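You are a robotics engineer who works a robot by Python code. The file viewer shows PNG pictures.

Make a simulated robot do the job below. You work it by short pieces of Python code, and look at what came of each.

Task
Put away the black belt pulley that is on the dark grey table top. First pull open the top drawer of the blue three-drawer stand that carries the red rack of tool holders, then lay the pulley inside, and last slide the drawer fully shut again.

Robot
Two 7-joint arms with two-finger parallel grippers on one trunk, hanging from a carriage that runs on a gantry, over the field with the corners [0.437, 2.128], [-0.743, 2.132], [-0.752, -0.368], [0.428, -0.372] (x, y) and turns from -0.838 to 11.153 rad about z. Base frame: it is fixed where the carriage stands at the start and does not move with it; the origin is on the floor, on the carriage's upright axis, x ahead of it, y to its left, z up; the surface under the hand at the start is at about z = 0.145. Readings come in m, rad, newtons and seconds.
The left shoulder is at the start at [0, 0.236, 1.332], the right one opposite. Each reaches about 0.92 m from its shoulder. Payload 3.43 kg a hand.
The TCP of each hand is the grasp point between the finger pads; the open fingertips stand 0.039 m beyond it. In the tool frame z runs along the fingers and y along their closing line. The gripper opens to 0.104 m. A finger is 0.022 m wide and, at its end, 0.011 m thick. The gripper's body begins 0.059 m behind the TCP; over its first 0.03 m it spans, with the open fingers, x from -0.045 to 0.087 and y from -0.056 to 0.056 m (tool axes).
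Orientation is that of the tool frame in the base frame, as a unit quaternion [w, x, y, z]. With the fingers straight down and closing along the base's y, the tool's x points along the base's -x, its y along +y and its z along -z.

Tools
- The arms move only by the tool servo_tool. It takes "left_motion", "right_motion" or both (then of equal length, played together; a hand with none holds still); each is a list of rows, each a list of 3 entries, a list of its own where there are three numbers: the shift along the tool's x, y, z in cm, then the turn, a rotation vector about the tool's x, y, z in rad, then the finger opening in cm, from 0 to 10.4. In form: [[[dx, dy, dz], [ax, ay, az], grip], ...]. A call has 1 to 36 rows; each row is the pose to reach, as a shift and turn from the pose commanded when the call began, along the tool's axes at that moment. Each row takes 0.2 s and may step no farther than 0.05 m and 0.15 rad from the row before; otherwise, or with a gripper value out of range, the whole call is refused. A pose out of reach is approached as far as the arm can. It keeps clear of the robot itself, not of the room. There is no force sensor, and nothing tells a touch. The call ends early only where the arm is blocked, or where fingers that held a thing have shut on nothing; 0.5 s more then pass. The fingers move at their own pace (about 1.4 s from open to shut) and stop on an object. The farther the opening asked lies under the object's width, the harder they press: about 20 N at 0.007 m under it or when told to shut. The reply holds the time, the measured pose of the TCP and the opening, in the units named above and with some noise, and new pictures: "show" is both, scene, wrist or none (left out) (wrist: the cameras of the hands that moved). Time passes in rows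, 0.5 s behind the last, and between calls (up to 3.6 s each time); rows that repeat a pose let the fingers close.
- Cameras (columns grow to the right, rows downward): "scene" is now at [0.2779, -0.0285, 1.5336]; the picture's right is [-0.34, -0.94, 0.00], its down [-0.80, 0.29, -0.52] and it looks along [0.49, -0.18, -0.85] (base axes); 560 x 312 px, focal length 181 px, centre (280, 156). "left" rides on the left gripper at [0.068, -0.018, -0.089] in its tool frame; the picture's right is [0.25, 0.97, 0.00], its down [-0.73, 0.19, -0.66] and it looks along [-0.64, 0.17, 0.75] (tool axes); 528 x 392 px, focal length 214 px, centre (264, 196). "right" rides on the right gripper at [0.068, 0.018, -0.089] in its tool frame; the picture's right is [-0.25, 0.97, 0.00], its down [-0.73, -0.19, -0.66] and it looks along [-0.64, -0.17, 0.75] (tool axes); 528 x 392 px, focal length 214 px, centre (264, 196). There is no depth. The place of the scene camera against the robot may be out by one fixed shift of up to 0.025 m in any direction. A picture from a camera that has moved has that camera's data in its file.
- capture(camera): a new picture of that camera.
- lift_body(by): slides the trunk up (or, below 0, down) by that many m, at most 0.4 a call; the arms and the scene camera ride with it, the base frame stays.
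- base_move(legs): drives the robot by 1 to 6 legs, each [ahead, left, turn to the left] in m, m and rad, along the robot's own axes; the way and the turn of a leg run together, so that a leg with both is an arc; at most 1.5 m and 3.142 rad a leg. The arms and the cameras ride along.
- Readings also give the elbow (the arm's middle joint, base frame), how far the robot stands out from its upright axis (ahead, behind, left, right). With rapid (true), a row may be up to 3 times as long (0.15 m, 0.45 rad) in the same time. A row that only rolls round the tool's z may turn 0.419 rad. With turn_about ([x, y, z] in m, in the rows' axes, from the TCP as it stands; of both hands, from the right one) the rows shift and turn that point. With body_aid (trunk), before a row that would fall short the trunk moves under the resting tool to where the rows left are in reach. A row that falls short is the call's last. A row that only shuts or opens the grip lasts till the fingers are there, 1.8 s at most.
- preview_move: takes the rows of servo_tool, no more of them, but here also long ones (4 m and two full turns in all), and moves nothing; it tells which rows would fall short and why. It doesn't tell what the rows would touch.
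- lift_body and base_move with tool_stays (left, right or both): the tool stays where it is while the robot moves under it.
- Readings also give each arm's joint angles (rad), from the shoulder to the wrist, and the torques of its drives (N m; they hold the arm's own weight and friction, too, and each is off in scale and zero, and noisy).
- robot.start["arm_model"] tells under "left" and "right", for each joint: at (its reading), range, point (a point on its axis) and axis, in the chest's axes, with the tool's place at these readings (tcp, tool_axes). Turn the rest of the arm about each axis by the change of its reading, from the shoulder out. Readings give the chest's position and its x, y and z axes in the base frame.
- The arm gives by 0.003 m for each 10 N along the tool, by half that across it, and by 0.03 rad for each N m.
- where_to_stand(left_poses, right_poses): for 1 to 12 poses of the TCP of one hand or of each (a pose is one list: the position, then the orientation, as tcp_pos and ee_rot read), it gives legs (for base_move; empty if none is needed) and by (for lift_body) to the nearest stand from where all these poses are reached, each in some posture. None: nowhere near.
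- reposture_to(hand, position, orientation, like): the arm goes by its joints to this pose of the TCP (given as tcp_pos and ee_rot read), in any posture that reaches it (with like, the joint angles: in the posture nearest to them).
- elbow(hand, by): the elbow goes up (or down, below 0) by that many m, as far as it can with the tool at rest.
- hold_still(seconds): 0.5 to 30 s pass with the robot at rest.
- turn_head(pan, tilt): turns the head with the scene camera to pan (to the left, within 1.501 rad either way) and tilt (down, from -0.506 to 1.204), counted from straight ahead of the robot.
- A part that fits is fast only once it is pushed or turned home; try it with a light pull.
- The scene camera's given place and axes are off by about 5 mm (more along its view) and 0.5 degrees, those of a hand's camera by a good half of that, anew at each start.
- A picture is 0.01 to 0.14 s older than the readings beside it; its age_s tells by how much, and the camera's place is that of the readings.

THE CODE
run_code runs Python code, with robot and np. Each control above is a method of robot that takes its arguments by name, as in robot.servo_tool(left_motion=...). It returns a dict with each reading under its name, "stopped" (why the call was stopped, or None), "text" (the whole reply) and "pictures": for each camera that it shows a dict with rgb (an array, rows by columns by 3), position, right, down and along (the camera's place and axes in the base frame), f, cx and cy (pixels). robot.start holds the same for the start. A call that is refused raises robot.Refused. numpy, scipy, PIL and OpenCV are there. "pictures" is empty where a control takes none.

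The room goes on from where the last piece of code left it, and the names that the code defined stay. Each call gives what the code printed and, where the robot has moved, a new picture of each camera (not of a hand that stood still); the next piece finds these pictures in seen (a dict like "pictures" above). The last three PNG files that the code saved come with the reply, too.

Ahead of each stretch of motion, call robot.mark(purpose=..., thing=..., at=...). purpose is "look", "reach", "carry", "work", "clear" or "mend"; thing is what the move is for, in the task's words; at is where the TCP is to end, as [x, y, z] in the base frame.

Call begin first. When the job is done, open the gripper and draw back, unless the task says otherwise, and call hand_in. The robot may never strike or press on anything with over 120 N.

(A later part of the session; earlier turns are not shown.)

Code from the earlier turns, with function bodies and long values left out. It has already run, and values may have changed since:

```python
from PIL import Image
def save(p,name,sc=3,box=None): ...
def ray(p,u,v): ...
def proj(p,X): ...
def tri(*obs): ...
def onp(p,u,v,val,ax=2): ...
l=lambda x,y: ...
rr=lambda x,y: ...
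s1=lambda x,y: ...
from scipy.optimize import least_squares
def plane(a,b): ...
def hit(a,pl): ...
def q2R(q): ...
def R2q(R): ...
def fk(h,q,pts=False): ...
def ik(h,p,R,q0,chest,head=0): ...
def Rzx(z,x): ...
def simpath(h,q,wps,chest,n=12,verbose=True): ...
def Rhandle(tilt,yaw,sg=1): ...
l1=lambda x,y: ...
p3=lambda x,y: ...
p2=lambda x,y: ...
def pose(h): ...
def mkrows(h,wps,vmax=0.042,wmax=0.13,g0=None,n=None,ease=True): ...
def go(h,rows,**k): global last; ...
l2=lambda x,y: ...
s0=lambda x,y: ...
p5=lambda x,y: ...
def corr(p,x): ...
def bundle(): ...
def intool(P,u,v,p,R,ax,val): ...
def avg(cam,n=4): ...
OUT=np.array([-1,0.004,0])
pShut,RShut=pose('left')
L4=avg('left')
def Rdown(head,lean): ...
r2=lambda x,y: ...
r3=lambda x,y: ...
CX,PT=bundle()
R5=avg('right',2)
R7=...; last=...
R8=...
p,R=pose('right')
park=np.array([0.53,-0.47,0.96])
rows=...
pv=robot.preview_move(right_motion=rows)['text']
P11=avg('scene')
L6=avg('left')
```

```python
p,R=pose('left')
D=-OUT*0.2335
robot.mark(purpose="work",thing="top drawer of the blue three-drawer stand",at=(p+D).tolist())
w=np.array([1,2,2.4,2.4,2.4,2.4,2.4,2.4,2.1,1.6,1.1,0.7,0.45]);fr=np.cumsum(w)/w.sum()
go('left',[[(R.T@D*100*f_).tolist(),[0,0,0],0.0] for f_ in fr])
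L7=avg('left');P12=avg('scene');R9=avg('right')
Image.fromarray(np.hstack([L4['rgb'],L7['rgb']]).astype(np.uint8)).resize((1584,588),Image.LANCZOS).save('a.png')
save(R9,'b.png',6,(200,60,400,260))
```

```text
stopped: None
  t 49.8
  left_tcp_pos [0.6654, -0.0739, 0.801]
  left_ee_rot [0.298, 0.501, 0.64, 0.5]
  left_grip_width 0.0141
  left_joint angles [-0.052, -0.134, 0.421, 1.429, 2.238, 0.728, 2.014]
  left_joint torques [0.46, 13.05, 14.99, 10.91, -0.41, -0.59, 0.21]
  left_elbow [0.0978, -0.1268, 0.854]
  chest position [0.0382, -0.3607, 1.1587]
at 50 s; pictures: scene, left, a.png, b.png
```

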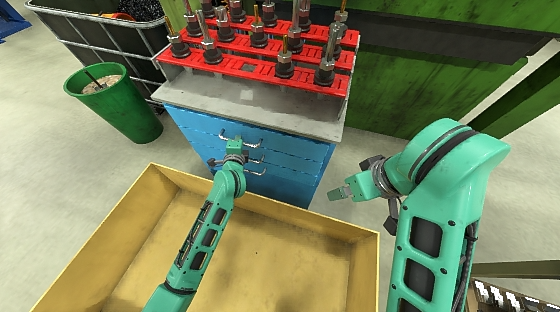

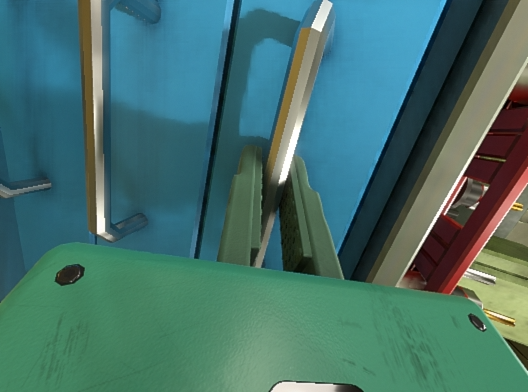

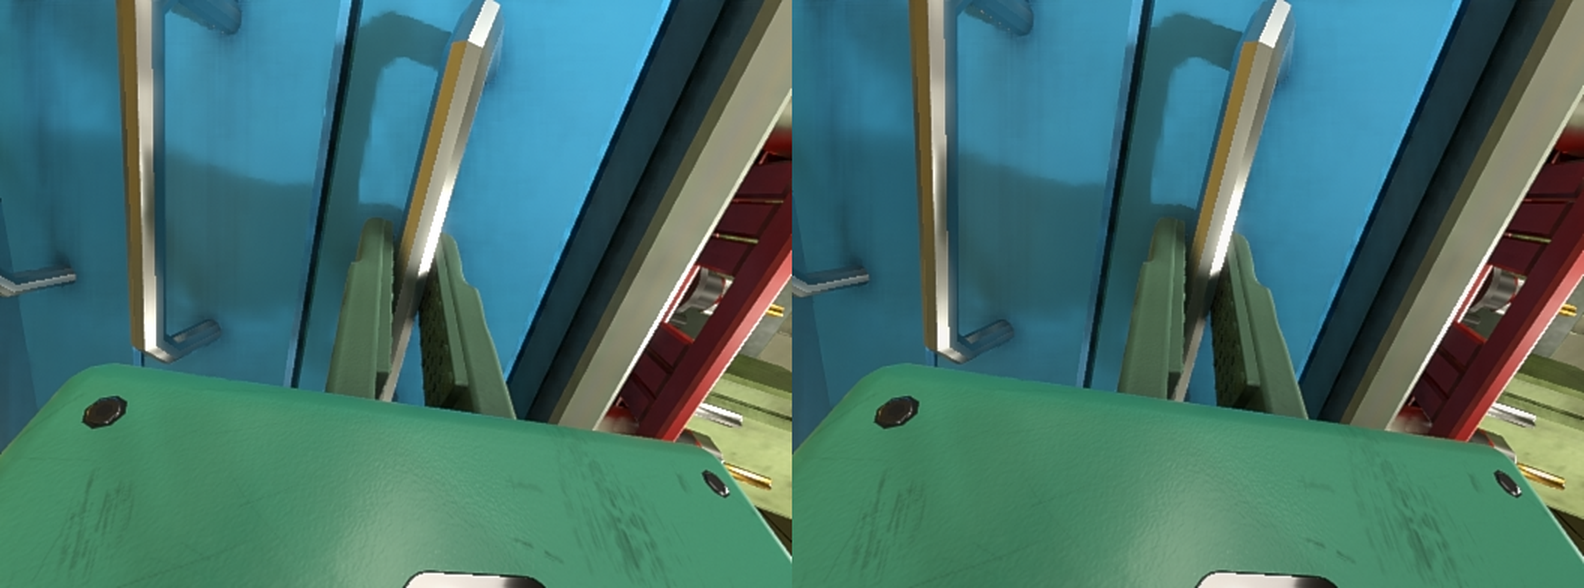

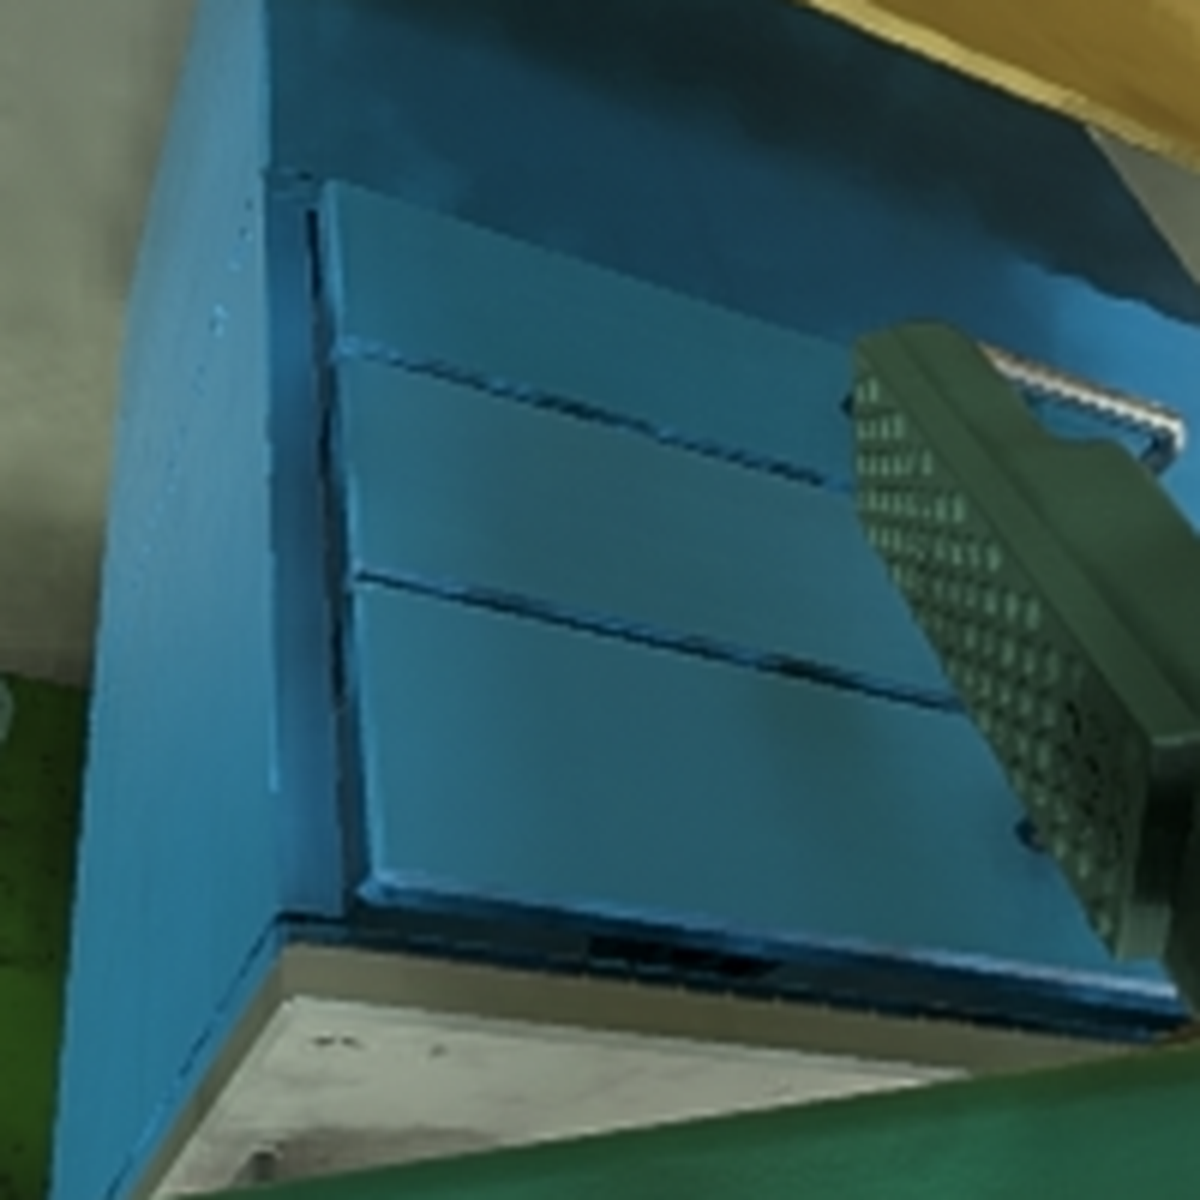

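```python
p,R=pose('left')
robot.mark(purpose="clear",thing="handle of the top drawer",at=(p-0.15*R[:,2]).tolist())
go('left',[[[0,0,0],[0,0,0],3.3]]+[[[0,0,-d],[0,0,0],g_] for d,g_ in ((1.2,3.3),(3.8,4.2),(7,6),(10.3,7.6),(13.2,9.1),(15,10.4))])
P13=avg('scene');R10=avg('right')
save(P13,'a.png',3);save(R10,'b.png',6,(200,60,400,260))
```

```text
stopped: None
  t 52.8
  left_tcp_pos [0.5356, -0.123, 0.8509]
  left_ee_rot [0.3, 0.501, 0.641, 0.498]
  left_grip_width 0.104
  left_joint angles [-0.23, -0.569, 0.503, 1.899, 2.086, 0.97, 2.012]
  left_joint torques [0.34, 4.21, 10.66, 11.17, -0.72, -0.61, 0.08]
  left_elbow [-0.0214, -0.1115, 0.8545]
  chest position [0.0393, -0.3615, 1.1584]
at 53 s; pictures: scene, left, a.png, b.png
```

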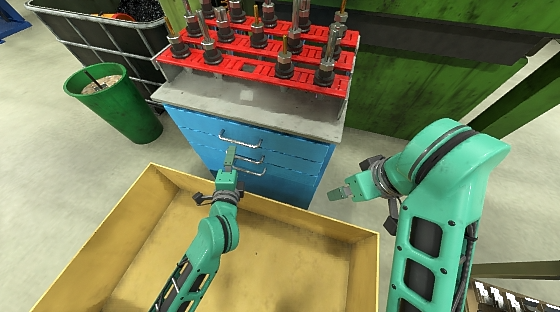

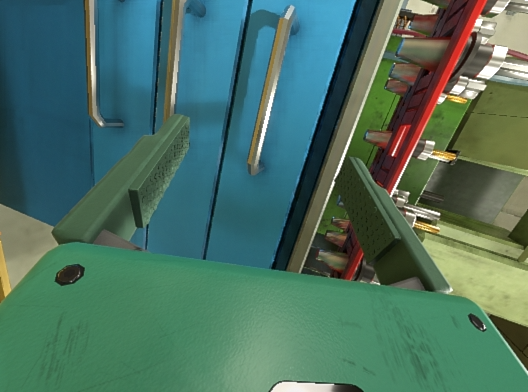

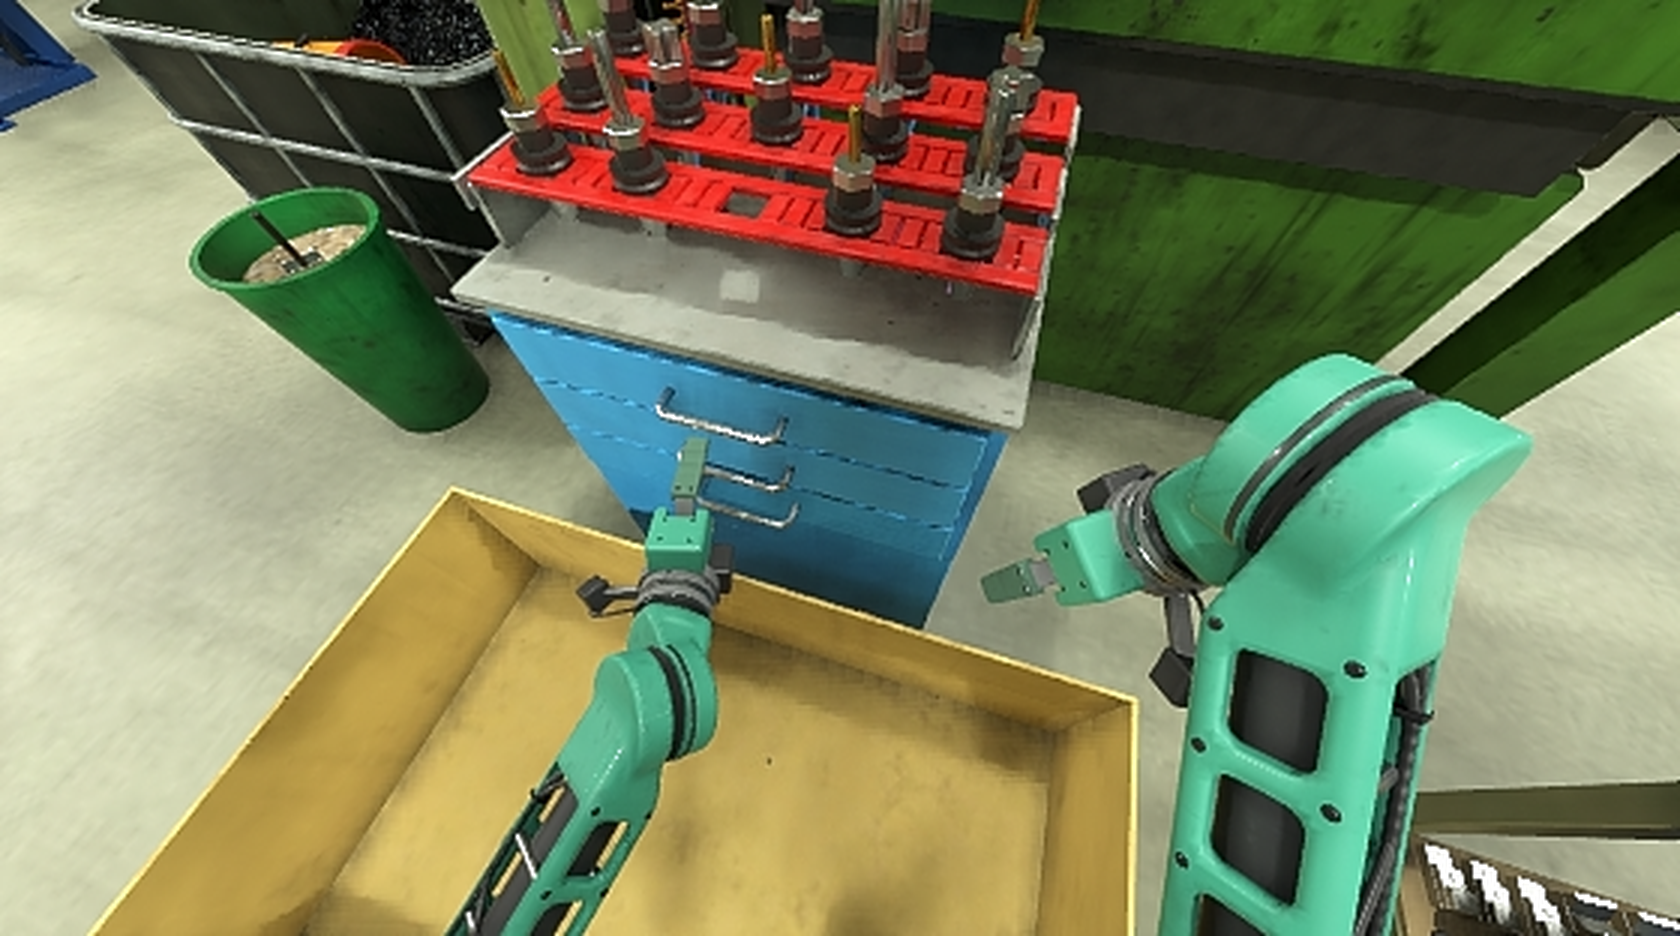

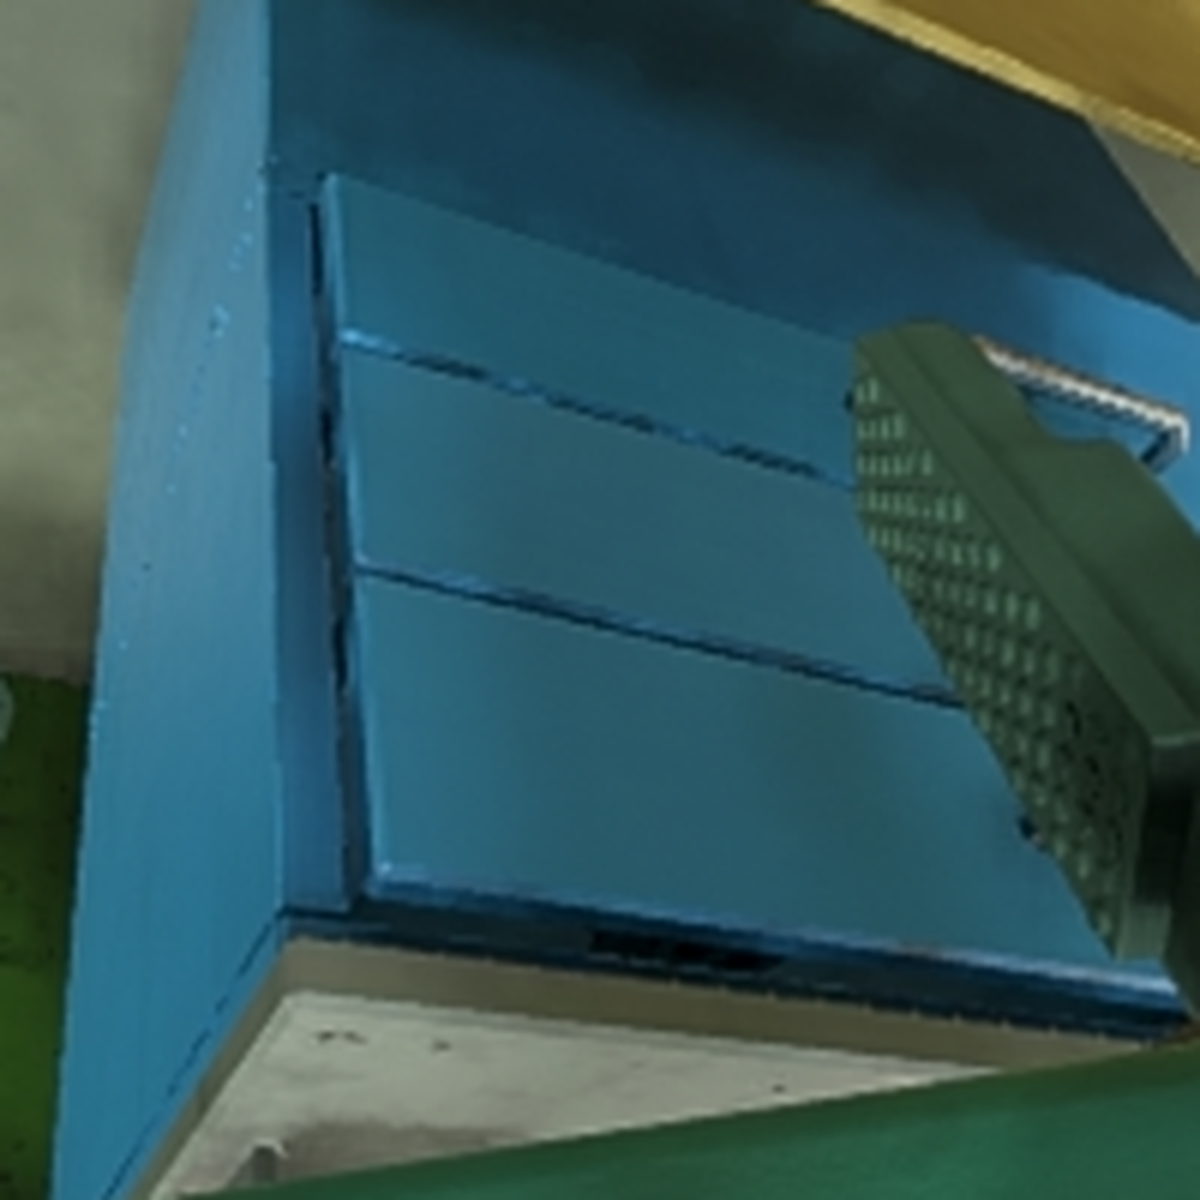

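Request:
hand_in()

```text
Handed in.
```

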